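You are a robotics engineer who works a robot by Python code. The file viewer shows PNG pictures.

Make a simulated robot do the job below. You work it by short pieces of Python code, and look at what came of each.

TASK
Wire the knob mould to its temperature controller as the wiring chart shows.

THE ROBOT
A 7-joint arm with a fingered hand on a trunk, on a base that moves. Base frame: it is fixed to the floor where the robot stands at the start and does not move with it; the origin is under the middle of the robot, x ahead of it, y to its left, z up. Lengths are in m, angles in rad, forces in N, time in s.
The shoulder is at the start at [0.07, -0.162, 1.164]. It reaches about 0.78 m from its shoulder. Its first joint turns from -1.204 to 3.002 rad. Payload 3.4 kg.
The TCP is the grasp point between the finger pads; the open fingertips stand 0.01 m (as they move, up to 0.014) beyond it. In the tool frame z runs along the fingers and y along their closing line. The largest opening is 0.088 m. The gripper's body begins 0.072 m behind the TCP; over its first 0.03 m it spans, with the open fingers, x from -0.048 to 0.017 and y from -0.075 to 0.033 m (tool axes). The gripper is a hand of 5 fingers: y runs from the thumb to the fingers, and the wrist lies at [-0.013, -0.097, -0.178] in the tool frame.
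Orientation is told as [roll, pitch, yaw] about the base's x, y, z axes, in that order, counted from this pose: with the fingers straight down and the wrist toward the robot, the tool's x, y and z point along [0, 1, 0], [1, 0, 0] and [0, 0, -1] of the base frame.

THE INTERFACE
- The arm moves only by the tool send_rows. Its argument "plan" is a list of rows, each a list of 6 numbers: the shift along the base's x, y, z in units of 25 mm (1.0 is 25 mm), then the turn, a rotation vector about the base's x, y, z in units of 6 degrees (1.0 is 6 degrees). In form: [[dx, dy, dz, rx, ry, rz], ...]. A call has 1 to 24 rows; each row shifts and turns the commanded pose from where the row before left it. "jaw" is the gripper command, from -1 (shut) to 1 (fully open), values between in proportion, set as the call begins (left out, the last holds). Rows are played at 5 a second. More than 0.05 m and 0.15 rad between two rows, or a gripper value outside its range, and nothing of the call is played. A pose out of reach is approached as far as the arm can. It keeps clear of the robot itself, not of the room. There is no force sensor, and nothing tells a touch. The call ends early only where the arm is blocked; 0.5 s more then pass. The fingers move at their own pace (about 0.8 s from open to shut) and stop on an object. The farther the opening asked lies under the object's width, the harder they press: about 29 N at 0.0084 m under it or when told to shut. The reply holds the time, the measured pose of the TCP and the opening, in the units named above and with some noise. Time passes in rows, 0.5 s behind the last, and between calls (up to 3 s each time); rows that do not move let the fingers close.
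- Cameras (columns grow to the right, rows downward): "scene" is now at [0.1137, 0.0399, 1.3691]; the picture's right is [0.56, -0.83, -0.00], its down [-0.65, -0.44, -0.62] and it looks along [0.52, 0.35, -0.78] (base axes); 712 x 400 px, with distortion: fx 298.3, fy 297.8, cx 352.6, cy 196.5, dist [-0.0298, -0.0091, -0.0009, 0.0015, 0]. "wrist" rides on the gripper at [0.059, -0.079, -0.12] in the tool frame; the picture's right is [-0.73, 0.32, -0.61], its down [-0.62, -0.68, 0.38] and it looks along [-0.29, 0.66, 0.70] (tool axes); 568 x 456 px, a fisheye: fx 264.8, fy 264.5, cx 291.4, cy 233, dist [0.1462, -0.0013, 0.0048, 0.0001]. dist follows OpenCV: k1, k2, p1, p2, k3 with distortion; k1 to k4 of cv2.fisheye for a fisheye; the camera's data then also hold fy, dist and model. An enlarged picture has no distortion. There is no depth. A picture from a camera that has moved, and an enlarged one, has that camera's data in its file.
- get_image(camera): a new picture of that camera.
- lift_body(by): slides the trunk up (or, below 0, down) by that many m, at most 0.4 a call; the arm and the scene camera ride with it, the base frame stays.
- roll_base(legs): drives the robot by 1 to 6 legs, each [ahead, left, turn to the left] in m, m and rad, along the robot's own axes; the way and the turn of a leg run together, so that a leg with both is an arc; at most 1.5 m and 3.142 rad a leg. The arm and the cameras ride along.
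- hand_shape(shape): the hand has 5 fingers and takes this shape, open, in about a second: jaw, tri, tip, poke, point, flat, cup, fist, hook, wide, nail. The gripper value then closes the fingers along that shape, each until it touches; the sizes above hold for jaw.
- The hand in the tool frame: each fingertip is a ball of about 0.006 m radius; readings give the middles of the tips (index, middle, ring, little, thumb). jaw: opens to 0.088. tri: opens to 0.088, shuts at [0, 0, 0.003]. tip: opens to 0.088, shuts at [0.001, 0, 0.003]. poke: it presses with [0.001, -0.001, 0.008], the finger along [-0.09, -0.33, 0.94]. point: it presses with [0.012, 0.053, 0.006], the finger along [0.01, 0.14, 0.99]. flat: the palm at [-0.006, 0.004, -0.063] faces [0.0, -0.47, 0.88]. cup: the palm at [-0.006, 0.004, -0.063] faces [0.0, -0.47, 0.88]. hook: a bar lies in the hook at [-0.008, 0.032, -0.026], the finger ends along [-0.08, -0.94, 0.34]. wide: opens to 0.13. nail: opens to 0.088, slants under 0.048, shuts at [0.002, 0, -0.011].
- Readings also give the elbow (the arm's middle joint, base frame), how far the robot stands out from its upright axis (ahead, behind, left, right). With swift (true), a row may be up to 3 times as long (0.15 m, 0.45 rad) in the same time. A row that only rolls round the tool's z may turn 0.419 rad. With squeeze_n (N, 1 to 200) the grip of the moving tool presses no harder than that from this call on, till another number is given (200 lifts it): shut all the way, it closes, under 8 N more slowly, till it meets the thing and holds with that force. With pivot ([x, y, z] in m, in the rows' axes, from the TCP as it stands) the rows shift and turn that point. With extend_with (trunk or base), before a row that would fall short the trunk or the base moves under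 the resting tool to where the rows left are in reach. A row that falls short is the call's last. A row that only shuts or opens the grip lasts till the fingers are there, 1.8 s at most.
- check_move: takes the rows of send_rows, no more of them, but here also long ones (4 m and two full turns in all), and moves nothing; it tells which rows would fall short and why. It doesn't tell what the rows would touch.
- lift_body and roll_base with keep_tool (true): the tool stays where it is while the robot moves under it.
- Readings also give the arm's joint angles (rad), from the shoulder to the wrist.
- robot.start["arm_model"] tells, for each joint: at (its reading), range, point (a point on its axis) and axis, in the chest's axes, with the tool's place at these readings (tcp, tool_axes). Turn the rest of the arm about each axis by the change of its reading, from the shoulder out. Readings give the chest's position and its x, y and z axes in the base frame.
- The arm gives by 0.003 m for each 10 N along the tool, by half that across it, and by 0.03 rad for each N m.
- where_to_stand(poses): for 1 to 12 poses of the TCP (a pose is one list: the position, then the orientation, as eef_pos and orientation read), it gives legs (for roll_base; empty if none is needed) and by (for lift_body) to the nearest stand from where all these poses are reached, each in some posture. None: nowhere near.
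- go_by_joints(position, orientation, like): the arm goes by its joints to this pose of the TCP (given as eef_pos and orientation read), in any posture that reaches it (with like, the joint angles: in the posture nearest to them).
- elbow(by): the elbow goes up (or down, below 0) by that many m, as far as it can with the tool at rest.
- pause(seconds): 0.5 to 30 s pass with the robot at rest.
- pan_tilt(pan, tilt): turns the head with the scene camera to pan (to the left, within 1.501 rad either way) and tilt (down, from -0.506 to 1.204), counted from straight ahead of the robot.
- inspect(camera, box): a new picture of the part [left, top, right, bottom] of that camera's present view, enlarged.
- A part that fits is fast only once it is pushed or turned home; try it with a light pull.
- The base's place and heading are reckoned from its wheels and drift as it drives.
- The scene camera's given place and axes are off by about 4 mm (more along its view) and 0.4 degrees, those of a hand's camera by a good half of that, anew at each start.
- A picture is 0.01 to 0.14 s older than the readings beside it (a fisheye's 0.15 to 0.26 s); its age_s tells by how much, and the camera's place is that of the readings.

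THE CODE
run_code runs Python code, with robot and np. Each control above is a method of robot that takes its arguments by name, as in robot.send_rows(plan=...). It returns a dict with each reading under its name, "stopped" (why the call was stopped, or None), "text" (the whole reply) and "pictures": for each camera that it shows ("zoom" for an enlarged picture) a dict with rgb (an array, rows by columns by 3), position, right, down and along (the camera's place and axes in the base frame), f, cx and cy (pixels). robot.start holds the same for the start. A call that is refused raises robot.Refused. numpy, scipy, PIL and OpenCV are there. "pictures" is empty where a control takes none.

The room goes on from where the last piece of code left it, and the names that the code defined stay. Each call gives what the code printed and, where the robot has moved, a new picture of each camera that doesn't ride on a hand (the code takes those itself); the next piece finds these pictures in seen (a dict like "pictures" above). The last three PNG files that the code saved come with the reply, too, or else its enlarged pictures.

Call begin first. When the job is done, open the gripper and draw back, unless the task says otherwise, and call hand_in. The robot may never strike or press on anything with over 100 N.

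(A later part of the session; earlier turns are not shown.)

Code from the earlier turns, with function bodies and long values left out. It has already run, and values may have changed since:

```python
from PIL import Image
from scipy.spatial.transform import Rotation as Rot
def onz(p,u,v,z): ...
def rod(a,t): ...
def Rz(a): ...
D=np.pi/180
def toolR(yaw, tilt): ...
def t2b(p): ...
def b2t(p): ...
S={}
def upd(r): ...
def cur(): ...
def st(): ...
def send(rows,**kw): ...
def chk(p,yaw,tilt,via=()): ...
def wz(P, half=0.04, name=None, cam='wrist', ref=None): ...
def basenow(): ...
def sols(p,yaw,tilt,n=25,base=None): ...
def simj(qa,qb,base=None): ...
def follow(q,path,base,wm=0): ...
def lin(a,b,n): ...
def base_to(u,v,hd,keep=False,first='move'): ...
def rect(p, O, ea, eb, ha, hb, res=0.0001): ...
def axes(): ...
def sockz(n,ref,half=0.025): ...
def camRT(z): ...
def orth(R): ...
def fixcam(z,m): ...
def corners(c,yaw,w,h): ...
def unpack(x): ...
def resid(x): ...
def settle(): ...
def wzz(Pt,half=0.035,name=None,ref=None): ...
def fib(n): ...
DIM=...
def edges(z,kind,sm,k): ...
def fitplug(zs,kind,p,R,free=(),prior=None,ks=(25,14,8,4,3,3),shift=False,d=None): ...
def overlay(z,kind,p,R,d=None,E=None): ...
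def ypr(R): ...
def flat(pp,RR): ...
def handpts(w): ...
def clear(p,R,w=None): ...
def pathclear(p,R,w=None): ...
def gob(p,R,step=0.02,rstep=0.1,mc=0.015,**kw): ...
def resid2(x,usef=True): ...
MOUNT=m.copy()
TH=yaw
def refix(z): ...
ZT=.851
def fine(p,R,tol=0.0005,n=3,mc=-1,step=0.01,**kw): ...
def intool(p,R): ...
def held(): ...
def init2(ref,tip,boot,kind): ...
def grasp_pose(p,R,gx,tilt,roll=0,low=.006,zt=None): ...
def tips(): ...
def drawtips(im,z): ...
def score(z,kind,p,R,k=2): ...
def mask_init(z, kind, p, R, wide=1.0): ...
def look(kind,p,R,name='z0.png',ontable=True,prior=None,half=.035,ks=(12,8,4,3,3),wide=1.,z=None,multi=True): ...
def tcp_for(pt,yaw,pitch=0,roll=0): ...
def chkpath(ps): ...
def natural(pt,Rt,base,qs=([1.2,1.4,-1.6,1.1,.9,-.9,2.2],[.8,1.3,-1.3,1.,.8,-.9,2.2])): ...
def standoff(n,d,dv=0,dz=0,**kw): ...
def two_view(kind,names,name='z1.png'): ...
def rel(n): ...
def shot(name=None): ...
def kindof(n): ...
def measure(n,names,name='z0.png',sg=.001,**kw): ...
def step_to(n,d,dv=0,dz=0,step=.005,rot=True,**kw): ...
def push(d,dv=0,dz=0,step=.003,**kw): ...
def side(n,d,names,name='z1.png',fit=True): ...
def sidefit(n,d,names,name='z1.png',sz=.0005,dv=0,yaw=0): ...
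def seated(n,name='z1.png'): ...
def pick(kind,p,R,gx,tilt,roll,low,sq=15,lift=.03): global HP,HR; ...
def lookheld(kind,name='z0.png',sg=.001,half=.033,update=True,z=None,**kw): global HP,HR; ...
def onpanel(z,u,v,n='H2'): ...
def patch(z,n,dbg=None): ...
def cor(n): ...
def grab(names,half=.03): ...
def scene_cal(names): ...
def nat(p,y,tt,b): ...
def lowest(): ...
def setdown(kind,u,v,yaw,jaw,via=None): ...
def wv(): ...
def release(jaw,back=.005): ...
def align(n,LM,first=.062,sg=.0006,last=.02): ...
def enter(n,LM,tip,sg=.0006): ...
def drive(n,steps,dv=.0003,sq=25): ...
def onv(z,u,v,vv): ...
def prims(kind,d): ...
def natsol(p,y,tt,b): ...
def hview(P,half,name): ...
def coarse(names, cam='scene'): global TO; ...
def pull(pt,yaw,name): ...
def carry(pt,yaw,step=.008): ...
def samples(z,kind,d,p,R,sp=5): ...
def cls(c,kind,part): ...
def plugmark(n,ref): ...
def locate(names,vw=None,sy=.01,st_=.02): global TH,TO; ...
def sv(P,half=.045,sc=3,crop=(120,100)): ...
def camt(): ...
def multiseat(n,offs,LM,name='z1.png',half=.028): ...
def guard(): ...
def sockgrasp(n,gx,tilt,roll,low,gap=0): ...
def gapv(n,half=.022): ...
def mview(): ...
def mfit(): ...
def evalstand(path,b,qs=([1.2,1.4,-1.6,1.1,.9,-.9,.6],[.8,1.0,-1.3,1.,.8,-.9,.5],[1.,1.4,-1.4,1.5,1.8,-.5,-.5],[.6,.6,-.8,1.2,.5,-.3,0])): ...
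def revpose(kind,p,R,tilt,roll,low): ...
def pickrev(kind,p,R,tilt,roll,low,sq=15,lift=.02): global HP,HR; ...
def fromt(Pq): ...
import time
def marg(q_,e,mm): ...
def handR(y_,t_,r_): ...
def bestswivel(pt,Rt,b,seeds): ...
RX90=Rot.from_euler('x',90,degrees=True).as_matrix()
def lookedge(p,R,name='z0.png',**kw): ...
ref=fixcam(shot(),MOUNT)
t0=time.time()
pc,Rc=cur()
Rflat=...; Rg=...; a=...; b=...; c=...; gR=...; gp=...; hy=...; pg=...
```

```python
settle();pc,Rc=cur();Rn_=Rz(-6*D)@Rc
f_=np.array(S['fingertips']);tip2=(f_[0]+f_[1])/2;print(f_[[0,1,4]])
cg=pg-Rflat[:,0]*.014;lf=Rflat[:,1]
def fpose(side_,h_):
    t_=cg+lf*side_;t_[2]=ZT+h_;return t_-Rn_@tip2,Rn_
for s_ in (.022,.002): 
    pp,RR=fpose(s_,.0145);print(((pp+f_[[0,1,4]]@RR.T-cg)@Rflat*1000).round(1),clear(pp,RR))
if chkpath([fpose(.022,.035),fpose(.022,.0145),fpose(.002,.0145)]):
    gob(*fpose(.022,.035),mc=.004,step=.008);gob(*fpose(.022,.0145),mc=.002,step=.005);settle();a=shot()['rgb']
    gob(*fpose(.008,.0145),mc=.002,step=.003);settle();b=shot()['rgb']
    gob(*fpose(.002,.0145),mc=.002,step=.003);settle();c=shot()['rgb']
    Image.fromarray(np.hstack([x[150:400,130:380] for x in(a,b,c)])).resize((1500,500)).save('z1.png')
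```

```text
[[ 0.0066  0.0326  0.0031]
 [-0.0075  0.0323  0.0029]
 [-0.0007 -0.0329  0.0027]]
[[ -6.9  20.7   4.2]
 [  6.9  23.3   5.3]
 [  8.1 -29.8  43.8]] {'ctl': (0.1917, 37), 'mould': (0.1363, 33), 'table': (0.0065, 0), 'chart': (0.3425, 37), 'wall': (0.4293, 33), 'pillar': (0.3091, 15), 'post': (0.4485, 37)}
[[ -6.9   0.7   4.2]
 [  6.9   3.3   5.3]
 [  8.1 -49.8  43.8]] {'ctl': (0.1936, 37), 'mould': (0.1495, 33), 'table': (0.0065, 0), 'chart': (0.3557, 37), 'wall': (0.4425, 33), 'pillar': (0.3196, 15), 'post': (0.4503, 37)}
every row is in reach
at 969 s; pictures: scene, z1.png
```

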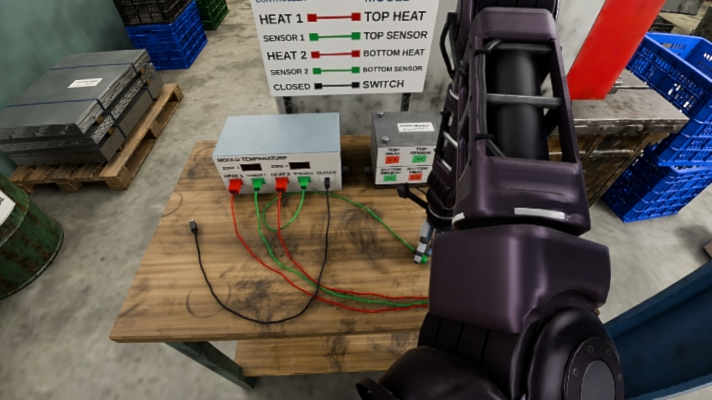

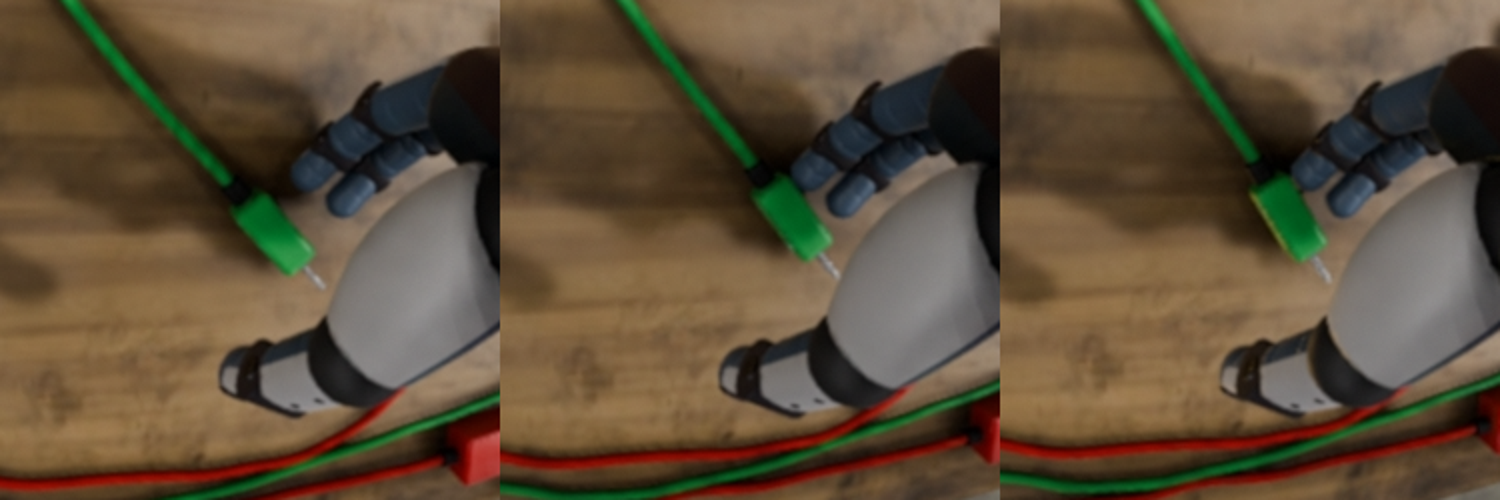

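```python
pc,Rc=cur();gob(pc+lf*.006+[0,0,.018],Rc,mc=.002,step=.005);settle();st()
pg2=pg-lf*.012;Rg2=Rz(-8*D)@Rg
pg,Rg,_=lookedge(pg2,Rg2,'z0.png',wide=1.5)
Rflat=Rz(np.arctan2(Rg[1,0],Rg[0,0]));cg=pg-Rflat[:,0]*.014;lf=Rflat[:,1]
f_=np.array(S['fingertips']);tip2=(f_[0]+f_[1])/2
for dy_ in (0,-8,-14,-20):
    Rn_=Rz(dy_*D)@cur()[1];pp,RR=fpose(0,.023);print(dy_,((pp+f_[[0,1]]@RR.T-cg)@Rflat*1000).round(1).ravel());chkpath([(pp,RR),fpose(-.024,.02)])
```

```text
tcp(t) [ 0.6519 -0.4512  0.9059] yaw 49.8 tilt -3.0 roll -36.3 w 0.0544 q [-0.888, 2.416, -0.628, 2.037, 1.023, 0.073, 2.56] elbow [ 0.64 -0.43  1.37] stopped None
plug [ 0.6456 -0.4597  0.8596] [-147.4   -1.1   90.1] [156] 0.66 [ 0.09  0.19  0.7  19.68 12.31  3.34]
0 [-6.9 -2.5 13.1  6.9  2.5 14.7]
every row is in reach

-8 [-7.2 -1.6 13.1  7.2  1.6 14.7]
every row is in reach

-14 [-7.3 -0.8 13.1  7.3  0.8 14.7]
every row is in reach

-20 [-7.3 -0.  13.1  7.3  0.  14.7]
every row is in reach
at 971 s; pictures: scene, z0.png
```

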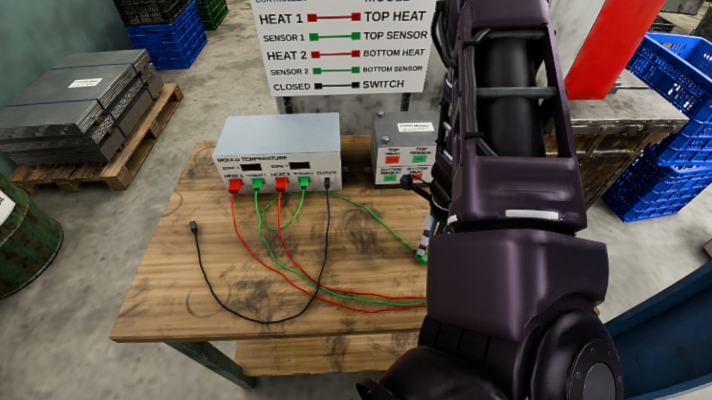

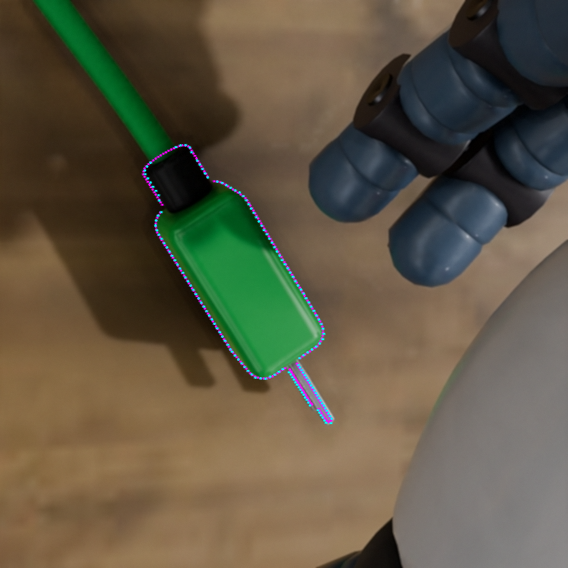

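```python
Rn_=rod(lf,5*D)@Rz(-20*D)@cur()[1]
gob(*fpose(.0,.032),mc=.004,step=.006,rstep=.06);settle();shot();pg,Rg,_=lookedge(pg,Rg,'z0.png');cg=pg-Rflat[:,0]*.014
pc,Rc=cur();print(((pc+f_[[0,1]]@Rc.T-cg)@Rflat*1000).round(1).ravel())
ims=[]
for s_,h_ in ((.0,.0228),(-.008,.0228),(-.016,.022)):
    gob(*fpose(s_,h_),mc=.002,step=.002);settle();ims.append(wzz(b2t(cg),.035)['rgb'])
Image.fromarray(np.hstack(ims)).save('z1.png')
```

```text
plug [ 0.6449 -0.4618  0.8599] [-146.9   -0.6   88.7] [108] 0.68 [ 0.08  0.18  0.75 20.31 13.12  2.92]
[-8.6 -0.1 22.4  6.1  0.  22.7]
at 979 s; pictures: scene, z0.png, z1.png
```

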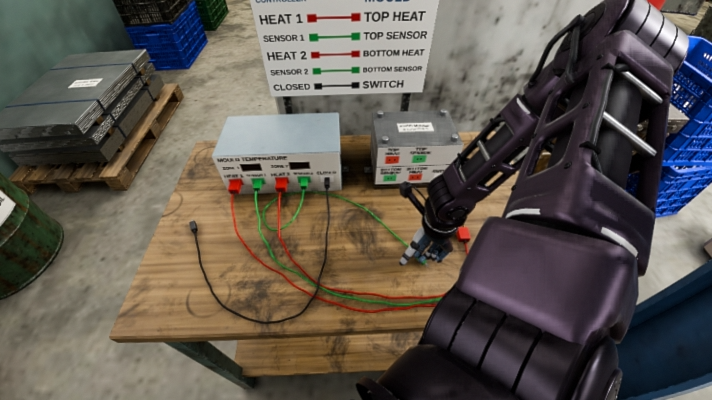

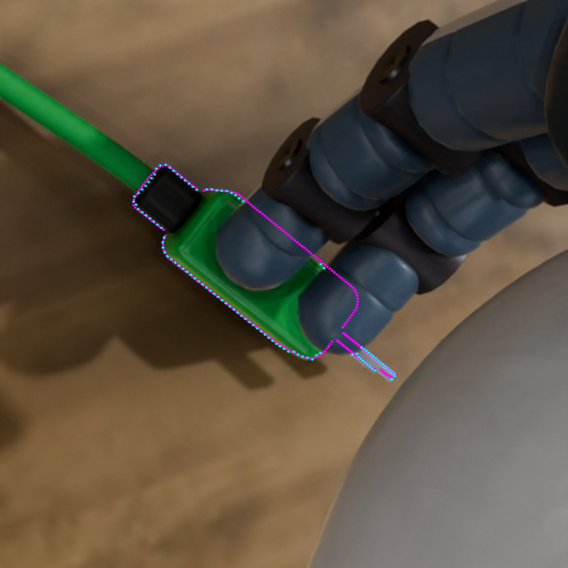

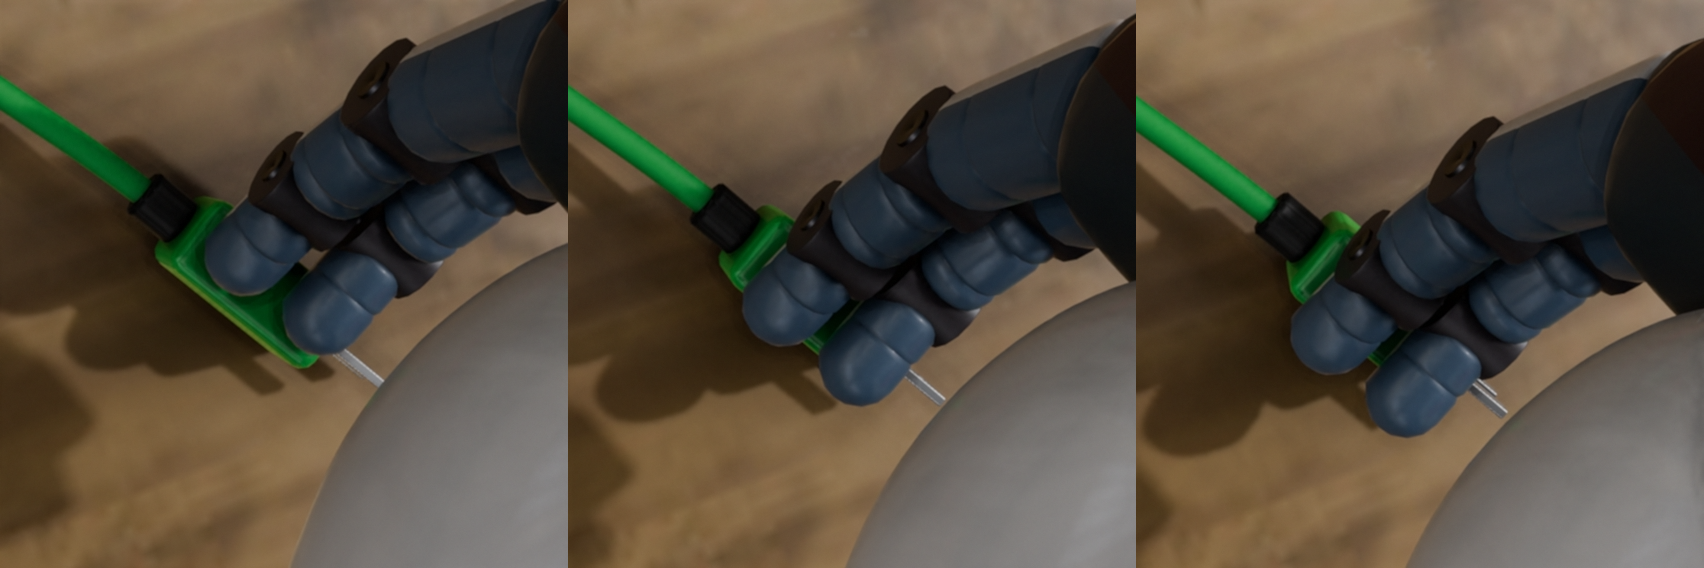

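```python
ims=[]
for s_,h_ in ((-.022,.0212),(-.028,.0205),(-.034,.0205)):
    gob(*fpose(s_,h_),mc=.002,step=.002);settle();ims.append(wzz(b2t(cg-lf*.012),.035)['rgb'])
Image.fromarray(np.hstack(ims)).save('z1.png');st();print(np.array(S['fingertips'])[[0,1]])
```

```text
tcp(t) [ 0.623  -0.4056  0.8918] yaw 33.2 tilt 2.0 roll -36.4 w 0.0553 q [-0.494, 1.955, -0.538, 2.229, 1.011, -0.543, 2.7] elbow [ 0.6  -0.56  1.32] stopped None
[[ 0.0079  0.0331  0.0027]
 [-0.0073  0.0323  0.0024]]
at 984 s; pictures: scene, z1.png
```

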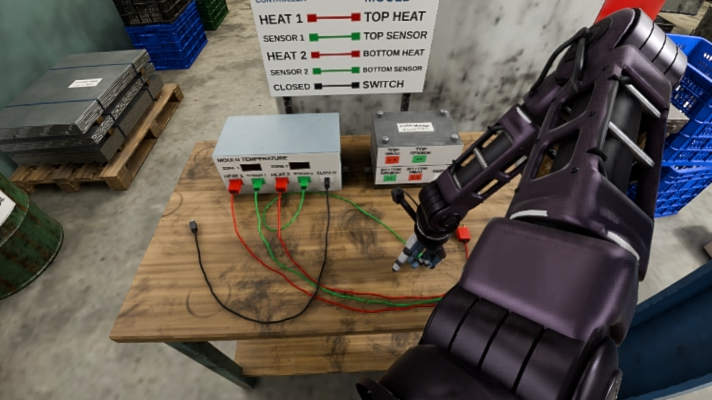

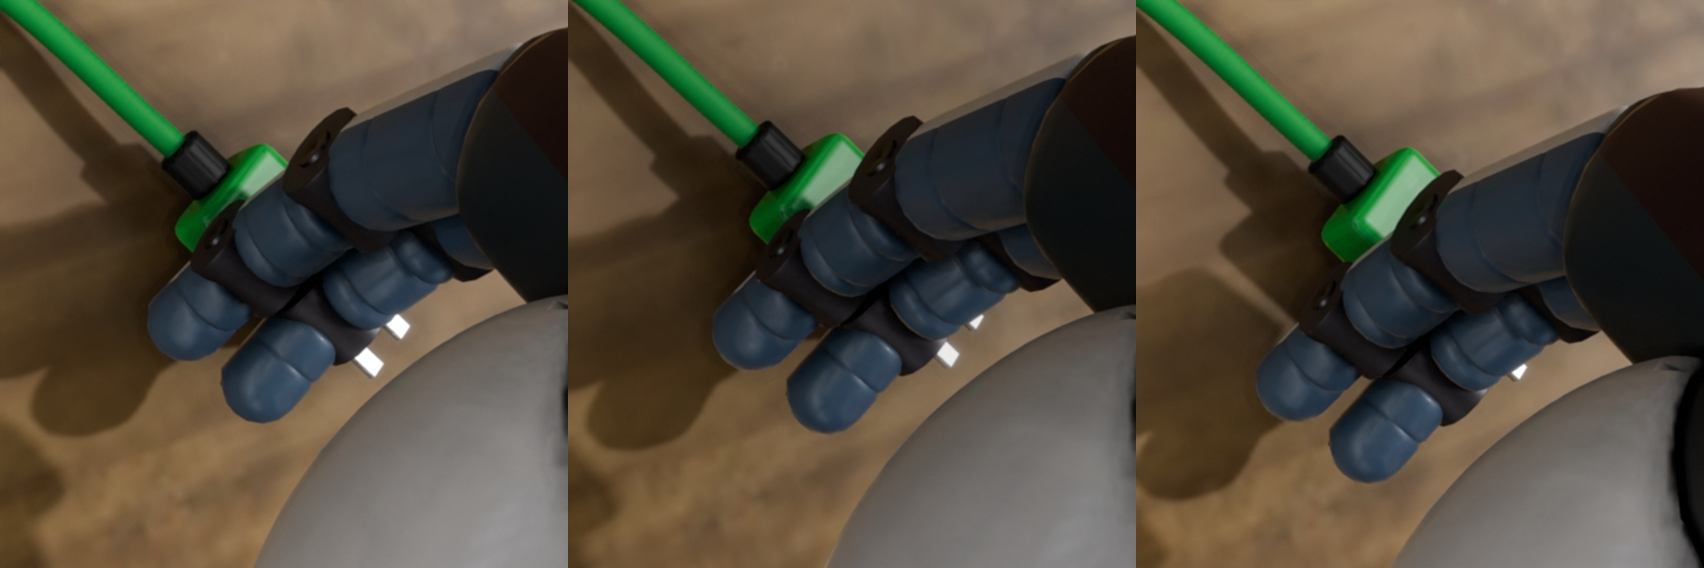

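```python
pc,Rc=cur();gob(pc+[0,0,.03],Rc,mc=.002,step=.008);gob(pc+lf*.04+[0,0,.05],Rc,mc=.002,step=.012);settle();st()
pg,Rg,_=look('g',pg-lf*.012-[0,0,.0025],Rflat,'z0.png',wide=1.5);PG=(b2t(pg),ypr(Rg)[0])
seq=[([.66,-.45,.95],80,0),([.66,-.45,.95],130,5),([.66,-.45,.94],175,12),([.655,-.445,.92],211,20),([.648,-.442,.862],211,20),([.66,-.44,.91],215,20),([.70,-.43,.91],265,20),([.73,-.42,.91],315,20),([.78,-.41,.90],360,20),([.865,-.407,.90],360,20)]
chkpath([(t2b(a_),Rz(TH)@handR(b_,c_,4)) for a_,b_,c_ in seq[:5]])
for b_ in [(.2,-.3,40*D,1.25),(.215,-.33,60*D,1.22),(.215,-.25,60*D,1.2)]:
    q=np.array(S['joint angles']);pth=[]
    for (a0,y0,t0_),(a1,y1,t1) in zip(seq[:-1],seq[1:]):
        pth+=[(np.array(a0)*(1-s)+np.array(a1)*s,y0*(1-s)+y1*s,t0_*(1-s)+t1*s) for s in (.33,.67,1)]
    q=np.array([0.757,1.838,-1.798,2.046,-0.2,-0.7,2.169])
    o=follow(q,[seq[0]]*3+pth,b_)[3:];print(b_)
    for k in range(2,len(o),3): print('  ',seq[k//3+1][1],o[k][0].round(2),round(o[k][1],3),round(o[k][2],2))
```

```text
tcp(t) [ 0.6437 -0.4392  0.9421] yaw 32.8 tilt 1.6 roll -36.6 w 0.0553 q [-0.522, 2.302, -0.738, 2.197, 1.365, -0.126, 2.438] elbow [ 0.6 -0.5  1.4] stopped None
plug [ 0.642  -0.4574  0.8569] [-149.9    0.6   -1.2] [143] 0.77 [ 0.08  0.14  0.63 20.78 25.87  2.49]
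every row is in reach

(0.2, -0.3, 0.6981317007977318, 1.25)
   130 [ 0.66  2.02 -1.59  2.17 -0.08 -0.08  1.69] 0.0 0.34
   175 [ 0.4   1.85 -1.27  1.75 -0.33  0.73  1.46] 0.0 0.69
   211 [ 0.32  1.54 -0.91  1.49 -0.85  1.34  1.49] 0.0 0.08
   211 [ 0.4   1.42 -1.08  1.38 -0.88  1.26  1.42] 0.0 0.15
   215 [ 0.61  1.48 -1.17  1.44 -0.9   1.38  1.46] 0.0 0.03
   265 [ 1.63  1.15 -2.37  1.35 -1.04  1.41  0.89] 0.041 0.0
   315 [ 1.78  1.   -2.57  1.62 -1.46  1.41  0.53] 0.025 0.0
   360 [ 1.69  1.14 -2.45  1.79 -2.1   1.41  0.11] 0.01 0.0
   360 [ 1.48  1.06 -2.16  1.36 -2.07  1.38 -0.22] 0.0 0.03
(0.215, -0.33, 1.0471975511965976, 1.22)
   130 [ 0.98  2.47 -2.02  2.25 -0.3   0.02  1.86] 0.0 0.1
   175 [ 0.94  2.24 -1.92  1.86 -0.27  0.75  1.37] 0.0 0.33
   211 [ 0.56  1.95 -1.63  1.66 -0.39  1.09  1.12] 0.0 0.33
   211 [ 0.35  1.8  -1.59  1.58 -0.24  0.97  0.96] 0.0 0.44
   215 [ 0.21  1.91 -1.4   1.63 -0.26  1.06  0.98] 0.0 0.35
   265 [-0.24  1.82 -0.69  1.59 -0.87  1.33  0.84] 0.0 0.08
   315 [-0.7   2.07 -0.4   1.84 -1.26  1.12  0.54] 0.0 0.29
   360 [-0.67  2.05 -0.47  2.   -1.96  1.05  0.39] 0.0 0.37
   360 [-0.78  1.97 -0.28  1.62 -1.81  1.05  0.01] 0.0 0.36
(0.215, -0.25, 1.0471975511965976, 1.2)
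   130 [ 1.02  2.57 -2.05  2.04 -0.19  0.35  1.65] 0.022 0.0
   175 [ 0.89  2.29 -2.01  1.65 -0.13  1.    1.13] 0.0 0.28
   211 [ 0.48  2.01 -1.77  1.51 -0.25  1.22  0.83] 0.0 0.19
   211 [ 0.25  1.84 -1.73  1.45 -0.05  1.11  0.65] 0.0 0.3
   215 [ 0.08  1.96 -1.56  1.49 -0.06  1.19  0.64] 0.0 0.22
   265 [-0.26  1.98 -1.01  1.57 -0.66  1.2   0.48] 0.0 0.22
   315 [-0.43  2.1  -0.83  1.89 -1.29  0.98  0.39] 0.0 0.43
   360 [-0.35  2.08 -0.94  2.03 -2.09  0.88  0.35] 0.0 0.48
   360 [-0.35  1.96 -0.79  1.65 -1.86  0.92 -0.06] 0.0 0.5
at 987 s; pictures: scene, z0.png
```

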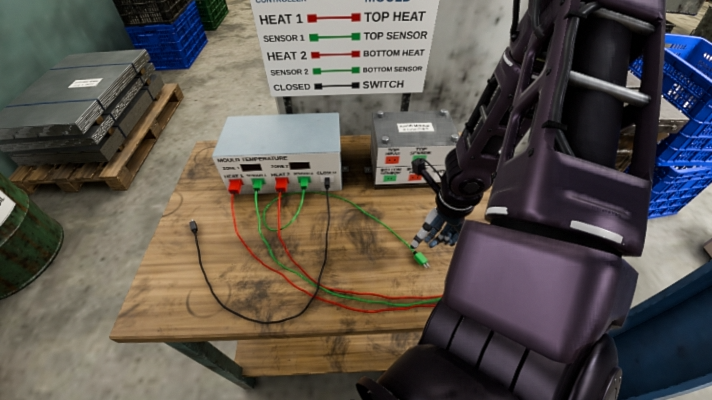

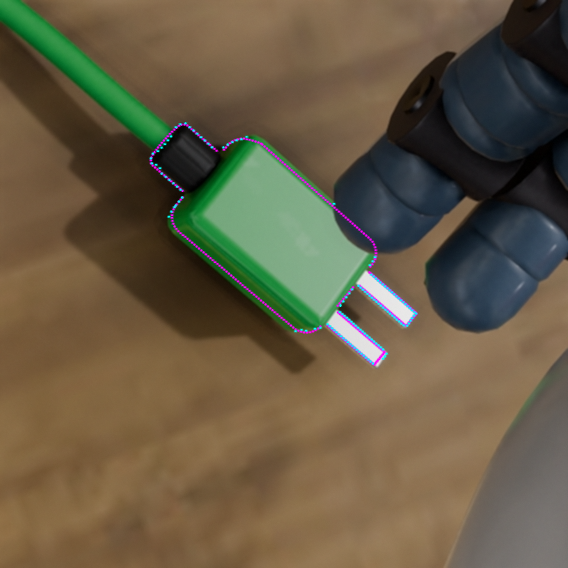

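```python
za=wzz(b2t(pg-.011*Rg[:,0]),.03)
pp,RR=t2b([.66,-.45,.95]),Rz(TH)@handR(80,0,0);gob(pp,RR);settle();st()
zb=wzz(b2t(pg-.011*Rg[:,0]),.03)
best_=None
for rl in (-35,-15,0,15,35):
    p2,R2,_,inf=fitplug([za,zb],'g',pg+[0,0,.001],Rg@Rot.from_euler('x',rl,degrees=True).as_matrix(),ks=(14,8,4,3,3),shift=True)
    sc=score(za,'g',p2,R2)+score(zb,'g',p2,R2);print(rl,b2t(p2),ypr(R2),inf['n'],inf['rms'],round(sc,3))
    if best_ is None or sc>best_[0]: best_=(sc,p2,R2,np.hstack([overlay(za,'g',p2,R2),overlay(zb,'g',p2,R2)]))
    for z_ in(za,zb): z_['cx']=z_['cx0'];z_['cy']=z_['cy0']
Image.fromarray(best_[3]).save('z1.png')
```

```text
tcp(t) [ 0.6604 -0.4516  0.9507] yaw 80.2 tilt 0.0 roll 0.2 w 0.0553 q [-0.192, 2.021, -0.88, 2.491, 0.141, -1.035, 2.505] elbow [ 0.57 -0.58  1.35] stopped None
-35 [ 0.6416 -0.4573  0.8597] [-149.9   -0.4  -15.3] [238, 287] 0.67 495
-15 [ 0.6416 -0.4573  0.8597] [-149.9   -0.4  -15.3] [238, 288] 0.67 495
0 [ 0.6416 -0.4573  0.8597] [-149.9   -0.4  -15.3] [238, 287] 0.67 495
15 [ 0.6416 -0.4573  0.8597] [-149.9   -0.4  -15.3] [238, 288] 0.67 495
35 [ 0.6411 -0.4564  0.8613] [-151.8   -3.    49.2] [135, 223] 0.84 319
at 990 s; pictures: scene, z1.png
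```

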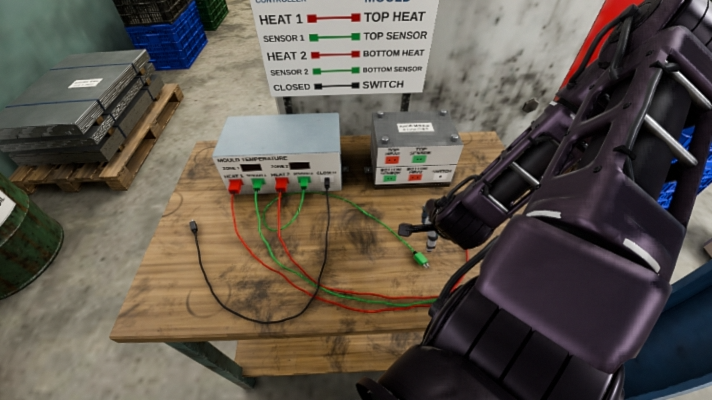

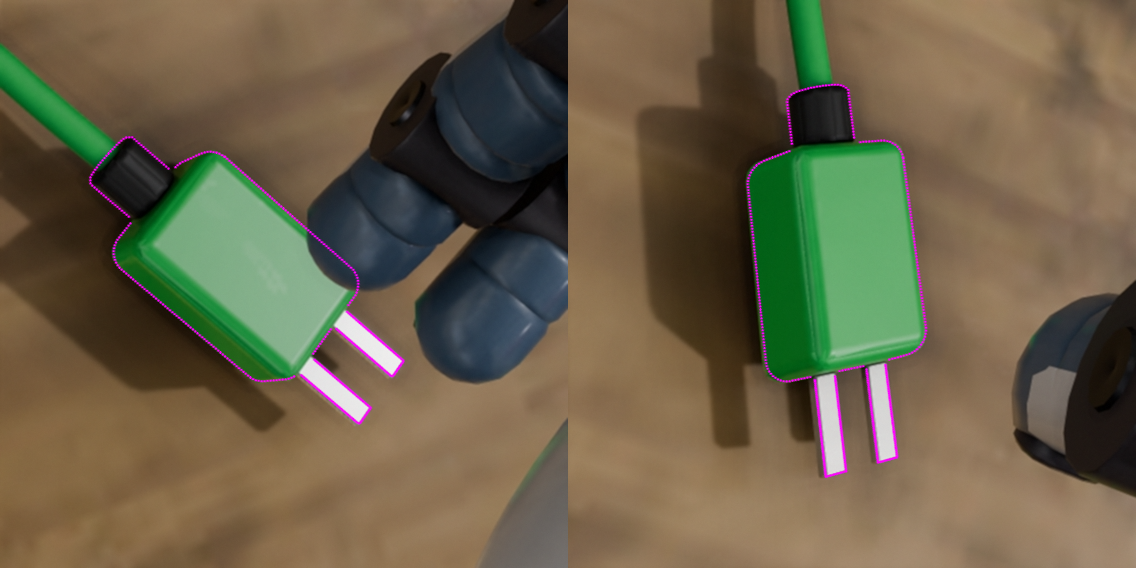

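```python
PGf=(b2t(best_[1]),Rz(-TH)@best_[2])
for a_,b_,c_ in seq[1:3]: gob(t2b(a_),Rz(TH)@handR(b_,c_,4),jaw=-.25,rstep=.12)
settle();st()
upd(robot.lift_body(by=float(1.21-basenow()[3]),keep_tool=True))
base_to(.213,-.275,60,keep=True);settle();st()
chkpath([(t2b(a_),Rz(TH)@handR(b_,c_,8)) for a_,b_,c_ in seq[3:5]])
chkpath([(t2b(a_),Rz(TH)@handR(b_,c_,8)) for a_,b_,c_ in seq[3:]])
```

```text
tcp(t) [ 0.6596 -0.4487  0.9402] yaw 175.1 tilt 12.0 roll 4.1 w 0.0335 q [1.55, 1.902, -2.058, 1.773, -0.801, 0.93, 1.815] elbow [ 0.49 -0.66  1.23] stopped None
base [ 0.2138 -0.2801] 60.0 None
tcp(t) [ 0.6583 -0.4493  0.9406] yaw 175.2 tilt 11.8 roll 4.2 w 0.0335 q [1.494, 2.461, -1.95, 1.709, -0.754, 1.178, 1.658] elbow [ 0.46 -0.6   1.21] stopped None
every row is in reach

every row is in reach
at 1002 s; pictures: scene
```

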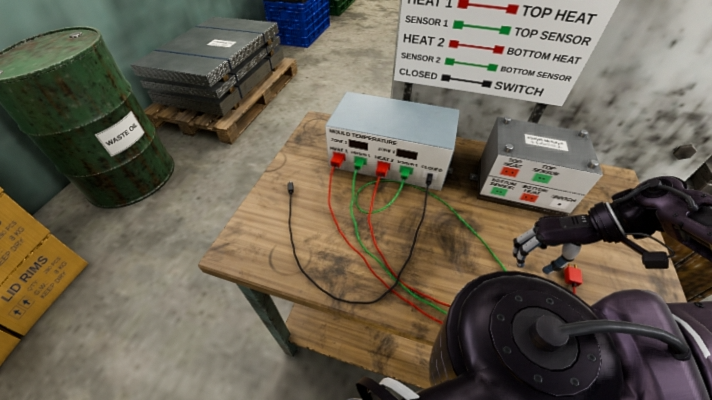

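```python
pg,Rg=t2b(PGf[0]),Rz(TH)@PGf[1]
gp,gR=grasp_pose(pg,Rg,.016,20,9,.0062)
gob(gp+[0,0,.04],gR,mc=.008,step=.012,rstep=.08);settle();st();print(clear(gp,gR))
def lookfree(kind,p,R,name='z0.png',zc=None,**kw):
    zc=(p-R[:,0]*DIM[kind]['L']/2)[2] if zc is None else zc
    prior=lambda pp,RR: np.r_[RR[2,0]/.03,(RR[2,1]-R[2,1])/.15,((pp-RR[:,0]*DIM[kind]['L']/2)[2]-zc)/.001]
    return look(kind,p,R,name,prior=prior,**kw)
pg,Rg,_=lookfree('g',pg,Rg,zc=ZT+.0085,wide=1.5)
```

```text
tip heights [11.3  6.8  6.2]
tcp(t) [ 0.6571 -0.4488  0.9017] yaw -149.9 tilt 20.0 roll 8.8 w 0.0335 q [1.009, 1.936, -2.061, 1.382, -0.379, 1.381, 0.941] elbow [ 0.61 -0.52  1.24] stopped None
{'ctl': (0.1994, 15), 'mould': (0.0415, 36), 'table': (-0.0035, 1), 'chart': (0.252, 36), 'wall': (0.3345, 36), 'pillar': (0.2776, 37), 'post': (0.4476, 36)}
plug [ 0.6411 -0.4579  0.8603] [-150.3   -0.4  -14.7] [178] 0.8 [ 0.33  0.17  0.59 22.   20.91 11.63]
at 1005 s; pictures: scene, z0.png
```

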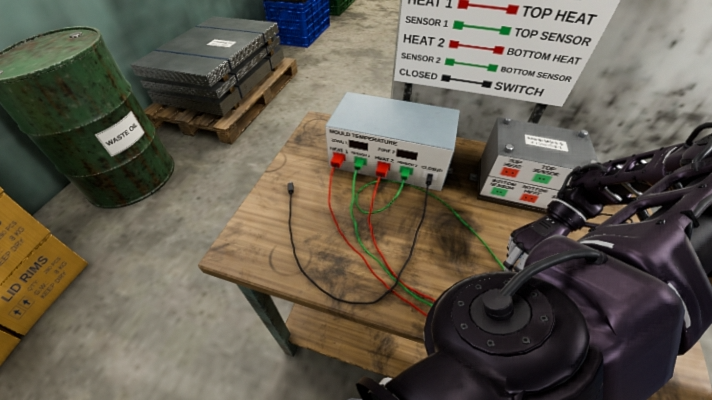

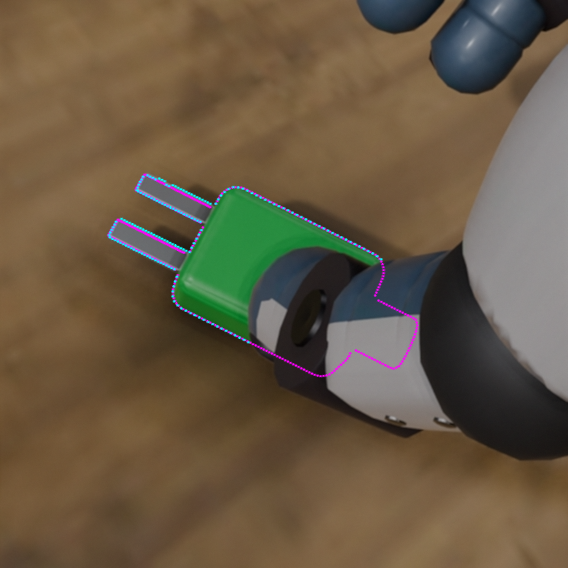

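```python
upd(robot.elbow(by=.07));settle();st()
gp,gR=grasp_pose(pg,Rg,.016,21,10,.0066)
gob(gp+[0,0,.016],gR,mc=.002,step=.008);settle();pg,Rg,_=lookfree('g',pg,Rg,zc=ZT+.0085)
gp,gR=grasp_pose(pg,Rg,.016,21,10,.0066)
gob(gp,gR,mc=-1,step=.005);settle();st()
send([[0]*6]*2,jaw=-1,squeeze_n=15);settle();print(S['width'],np.array(S['fingertips'])[[0,1,4]].ravel())
pg,Rg,_=lookfree('g',pg,Rg,'z1.png',zc=ZT+.008);HP,HR=intool(pg,Rg);print('grip in plug',(HR.T@(tips()-HP)*1000).round(1))
```

```text
tcp(t) [ 0.6571 -0.4487  0.9018] yaw -149.9 tilt 20.0 roll 8.8 w 0.0335 q [0.613, 1.88, -1.885, 1.382, -0.168, 1.335, 0.777] elbow [ 0.62 -0.49  1.26] stopped None
tip heights [12.3  7.6  6.6]
plug [ 0.6404 -0.4576  0.8598] [-150.3   -0.6  -15.6] [181] 0.74 [ 0.27  0.16  0.4  21.87 21.07 13.3 ]
tip heights [12.3  7.6  6.6]
tcp(t) [ 0.657  -0.4502  0.8641] yaw -150.6 tilt 21.0 roll 9.7 w 0.0324 q [0.613, 1.744, -1.997, 1.258, -0.065, 1.339, 0.693] elbow [ 0.64 -0.47  1.23] stopped None
0.0134 [ 0.0063  0.0116  0.0033 -0.0083  0.0121  0.0031  0.0016 -0.0131  0.0024]
plug [ 0.6414 -0.4566  0.8591] [-151.7   -0.1  -11.9] [171] 0.82 [ 0.35  0.2   0.47 21.77 21.25 14.22]
grip in plug [-15.8   0.1   0.8]
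at 1012 s; pictures: scene, z0.png, z1.png
```

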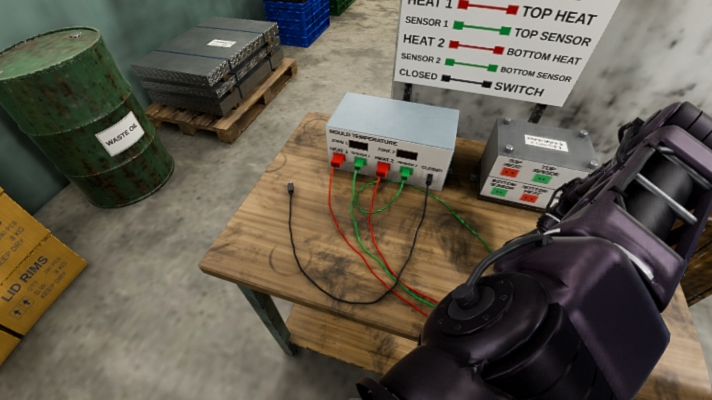

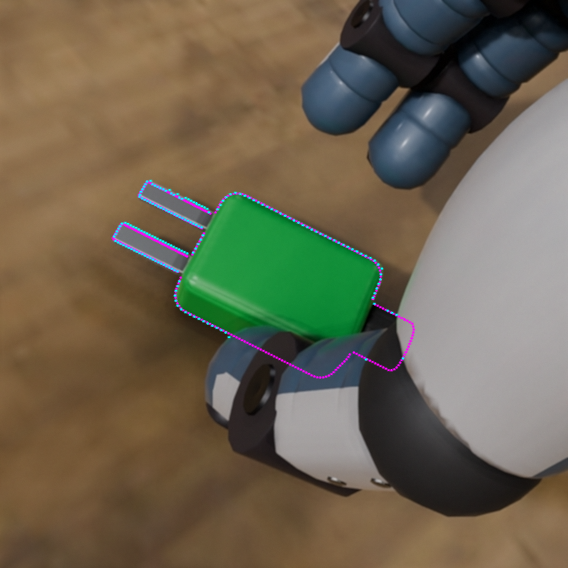

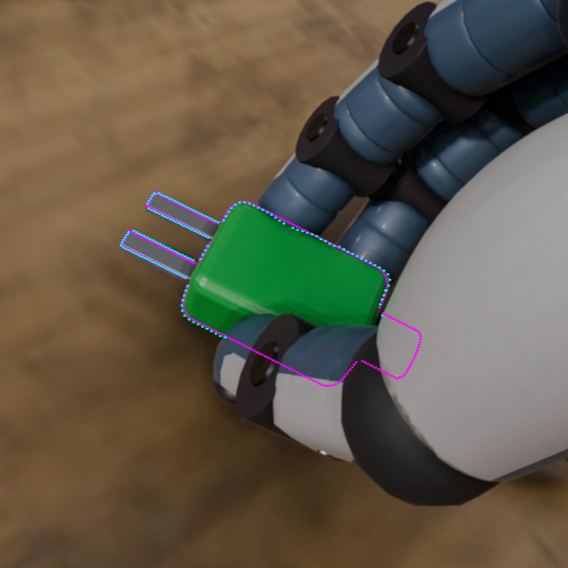

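```python
pc,Rc=cur();gob(pc+[0,0,.02],Rc,mc=-1,step=.007);settle();shot();lookheld('g','z0.png')
way=[tcp_for([.64,-.46,.885],-120,roll=-8),tcp_for([.655,-.46,.89],-85,roll=-6),tcp_for([.69,-.445,.895],-45,roll=-3),tcp_for([.76,-.42,.897],-10),tcp_for([.80,-.407,.896],0)]
if chkpath(way+[standoff('BS',-.008)]):
    for pp,RR in way:
        r_=gob(pp,RR,step=.008,rstep=.05,mc=.01);settle();st()
        if r_['stopped'] or S['width']<.008: break
    shot('z1.png');lookheld('g','z2.png')
```

```text
plug [ 0.6429 -0.4584  0.877 ] [-148.6    0.9  -11.8] [188] 0.63 [ 0.29  0.17  0.41 19.39 16.62 13.92]
 slip mm [-0.43 -1.29 -0.27] deg(plug axes) [0.1 0.4 3.2] grip in plug [-15.8   0.3   0.9]
every row is in reach

tcp(t) [ 0.6469 -0.4447  0.8882] yaw -122.3 tilt 21.6 roll 6.4 w 0.0128 q [0.546, 1.833, -1.653, 1.518, -0.614, 1.325, 0.819] elbow [ 0.64 -0.48  1.25] stopped None
tcp(t) [ 0.6537 -0.4427  0.8939] yaw -86.9 tilt 22.2 roll 4.4 w 0.0127 q [0.162, 1.854, -1.199, 1.773, -1.04, 1.3, 0.775] elbow [ 0.65 -0.45  1.27] stopped None
tcp(t) [ 0.6783 -0.4347  0.8969] yaw -47.3 tilt 21.9 roll 0.7 w 0.0127 q [-0.175, 1.948, -0.902, 2.072, -1.531, 1.189, 0.723] elbow [ 0.66 -0.41  1.29] stopped None
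tcp(t) [ 0.7436 -0.4182  0.9   ] yaw -12.0 tilt 21.4 roll -1.6 w 0.0127 q [-0.216, 2.0, -0.902, 2.128, -1.986, 1.107, 0.494] elbow [ 0.66 -0.41  1.31] stopped None
tcp(t) [ 0.7833 -0.4087  0.9009] yaw -2.1 tilt 21.9 roll -1.6 w 0.0127 q [-0.232, 1.988, -0.874, 2.04, -2.073, 1.066, 0.347] elbow [ 0.66 -0.41  1.31] stopped None
plug [ 0.7992 -0.4079  0.8974] [-2.8  0.1 -0.4] [181] 0.62 [ 0.14  0.22  0.47 20.58 16.95 10.48]
 slip mm [0.28 0.84 0.41] deg(plug axes) [-0.2  0.2 -2.8] grip in plug [-15.8   0.1   0.6]
at 1030 s; pictures: scene, z0.png, z1.png, z2.png
```

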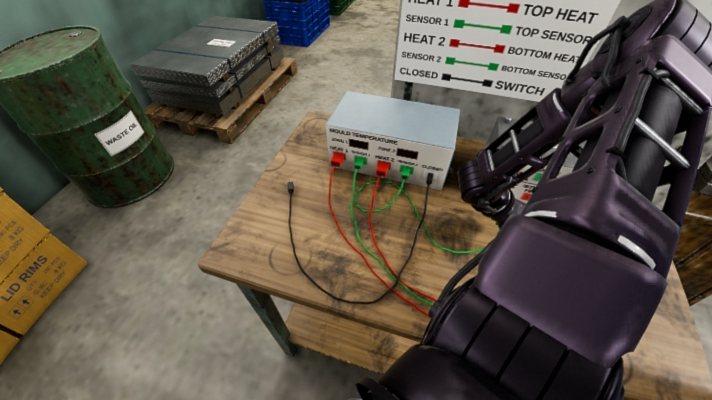

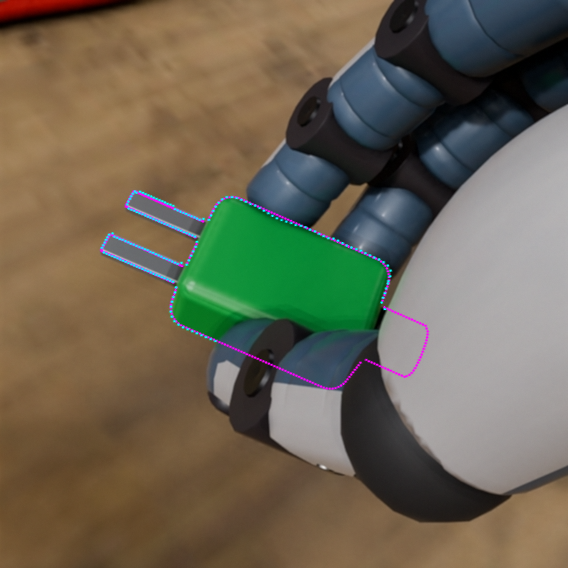

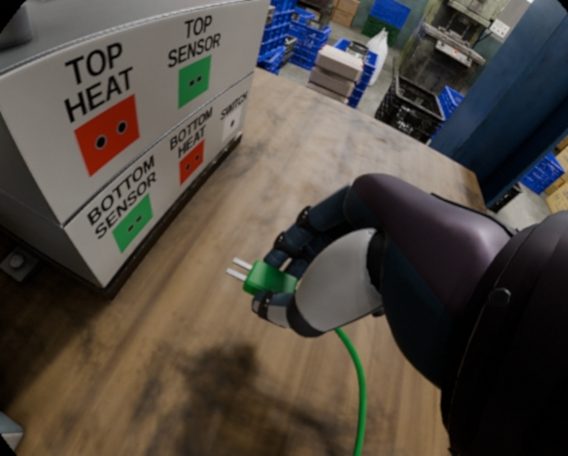

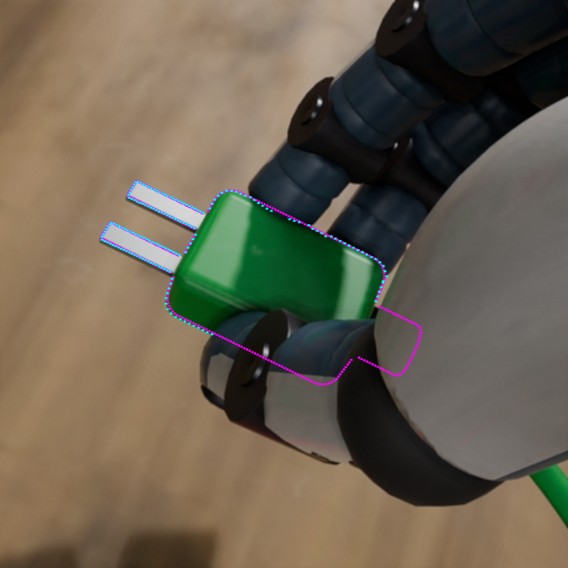

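```python
LM=['BS','BH','TH','TS','SW'];locate(LM,sy=.02)
print(clear(*standoff('BS',-.008)))
tip=align('BS',LM);Image.fromarray(wv()).save('z1.png')
```

```text
located ['BS', 'BH', 'TH', 'TS', 'SW'] [] shift mm [-1.45  0.16  0.51] yaw -0.24 rms 1.1
{'ctl': (0.0464, 37), 'mould': (0.0, 0), 'table': (0.0373, 0), 'chart': (0.1759, 37), 'wall': (0.2659, 37), 'pillar': (0.4378, 15), 'post': (0.2663, 37)}
located ['BS', 'BH', 'TH', 'TS', 'SW'] [] shift mm [ 1.91  0.84 -1.9 ] yaw -0.05 rms 1.01
plug [ 0.8158 -0.4071  0.895 ] [-0.1  0.2  0.1] [184] 0.64 [ 0.13  0.18  0.4  20.59 16.09  9.77]
 slip mm [-0.04  0.06  0.11] deg(plug axes) [-0.1  0.1 -0.1] grip in plug [-15.8   0.1   0.7]
  rel mm: tip [-49.9  -0.1  -0.3] face [-61.9  -0.1  -0.2] ypr [-0.1  0.2  0.1] w 0.0127
located ['BS', 'BH', 'TH', 'TS', 'SW'] [] shift mm [-0.94 -1.6   0.1 ] yaw 0.07 rms 1.22
plug [ 0.8419 -0.4073  0.8948] [ 0.  -0.8  0.1] [183] 0.63 [ 0.13  0.18  0.41 20.76 16.54 10.22]
 slip mm [ 0.05 -0.06 -0.11] deg(plug axes) [ 0.2 -0.4  0.2] grip in plug [-15.8   0.1   0.7]
  rel mm: tip [-23.8  -0.3  -0.2] face [-35.8  -0.3  -0.4] ypr [ 0.  -0.8  0.1] w 0.0127
tcp(t) [ 0.8249 -0.4083  0.898 ] yaw 0.6 tilt 22.4 roll -2.0 w 0.0127 q [-0.244, 1.951, -0.834, 1.883, -2.047, 1.025, 0.195] elbow [ 0.66 -0.41  1.29] stopped None
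located ['BS', 'BH', 'TH', 'TS'] [] shift mm [2.16 1.45 1.73] yaw 0.04 rms 2.11
plug [ 0.8576 -0.4063  0.8954] [ 0.1 -1.1  0.1] [186] 0.64 [ 0.13  0.18  0.4  20.9  16.58 10.26]
 slip mm [ 0.02 -0.06 -0.05] deg(plug axes) [ 0.1 -0.2  0.1] grip in plug [-15.8   0.1   0.7]
  rel mm: tip [-8.1  0.7  0.4] face [-20.1   0.7   0.2] ypr [ 0.1 -1.1  0.1] w 0.0127
at 1035 s; pictures: scene, z0.png, z1.png
```

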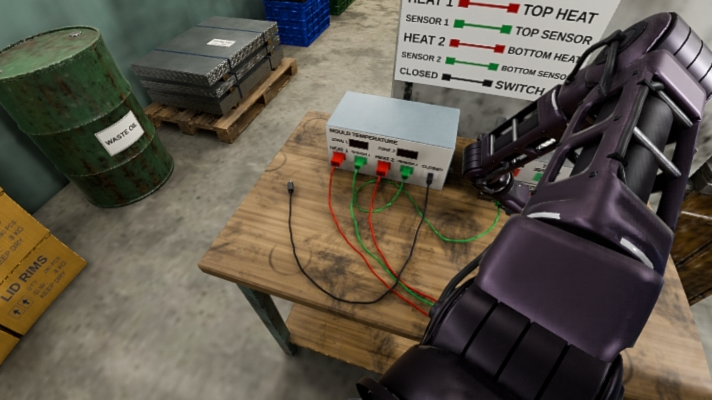

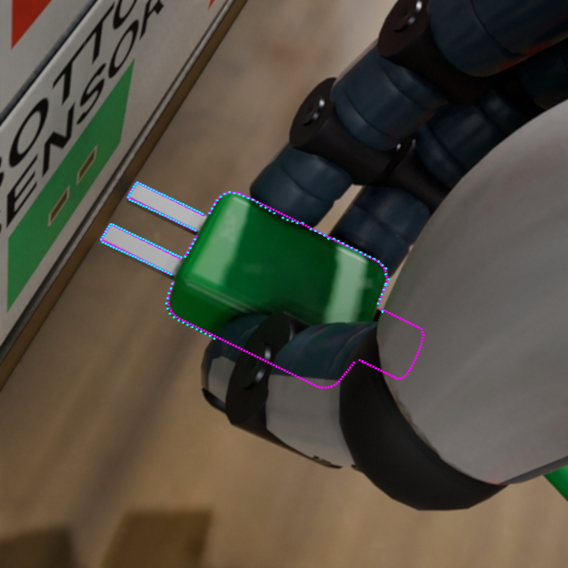

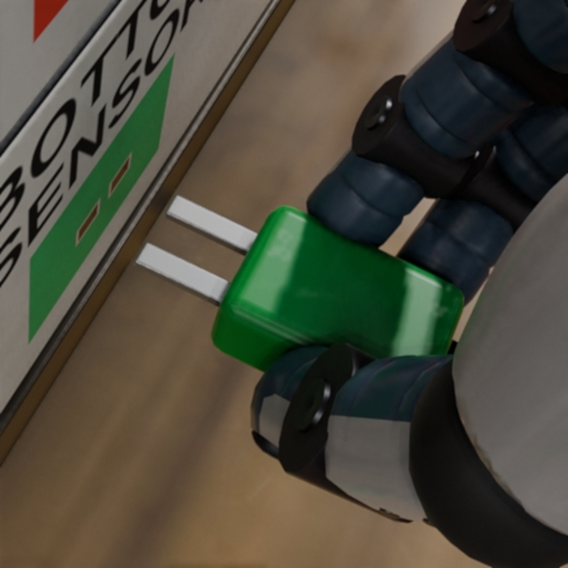

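```python
t2=measure('BS',['BS','BH'],sg=.0006,multi=False,name=None)
tip=(tip+t2)/2
a,tip=enter('BS',['BS','BH','TH'],tip);Image.fromarray(a).save('z1.png')
```

```text
located ['BS', 'BH'] [] shift mm [ 0.12 -0.06 -0.11] yaw 0.03 rms 0.83
plug [ 0.8575 -0.4063  0.8955] [ 0.1 -1.1  0.1] [187] 0.63 [ 0.13  0.18  0.4  20.79 16.59 10.26]
 slip mm [ 0.   -0.   -0.01] deg(plug axes) [ 0. -0.  0.] grip in plug [-15.8   0.1   0.7]
  rel mm: tip [-8.2  0.8  0.5] face [-20.2   0.7   0.3] ypr [ 0.1 -1.1  0.1] w 0.0127
located ['BH', 'TH'] [] shift mm [-1.76 -1.78  0.08] yaw 0.01 rms 0.49
plug [ 0.8642 -0.4066  0.8955] [ 0.1 -1.  -0.1] [184] 0.6 [ 0.13  0.18  0.41 20.56 16.57 10.29]
 slip mm [-0.01  0.05  0.04] deg(plug axes) [-0.2  0.  -0.1] grip in plug [-15.8   0.1   0.8]
  rel mm: tip [-1.5  0.5  0.6] face [-13.5   0.4   0.4] ypr [ 0.2 -1.   0.1] w 0.0127
at 1037 s; pictures: scene, z1.png
```

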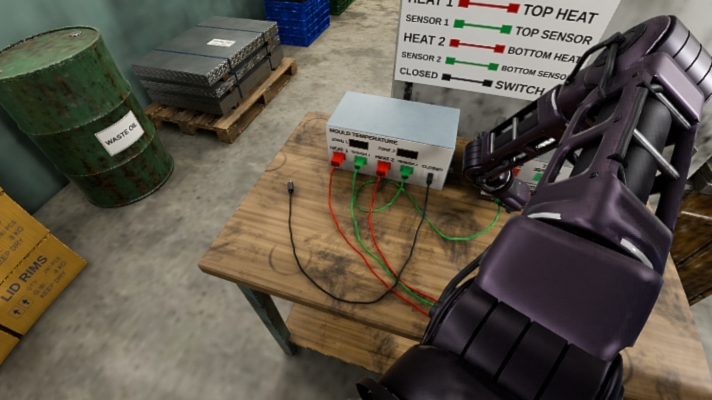

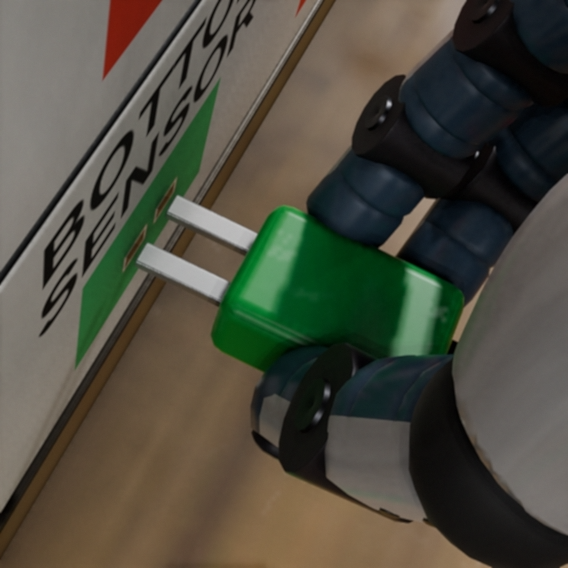

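```python
push(.001,dv=-.0003,dz=-.0004,step=.001);a=wv();push(.004,step=.0013);b=wv()
Image.fromarray(np.hstack([a,b])).save('z1.png');shot();lookheld('g',None,sg=.002,update=False,multi=False);rel('BS')
```

```text
plug [ 0.8672 -0.4071  0.8945] [ 0.6 -1.  -0.7] [153] 0.61 [ 0.21  0.41  0.87 31.19 26.56 17.58]
 slip mm [-0.35 -0.15 -0.14] deg(plug axes) [-0.7 -0.   0.6] grip in plug [-14.7   0.3   1.7]
  rel mm: tip [ 1.9 -0.2 -0.5] face [-10.1  -0.2  -0.7] ypr [ 0. -1.  0.] w 0.0127
at 1040 s; pictures: scene, z1.png
```

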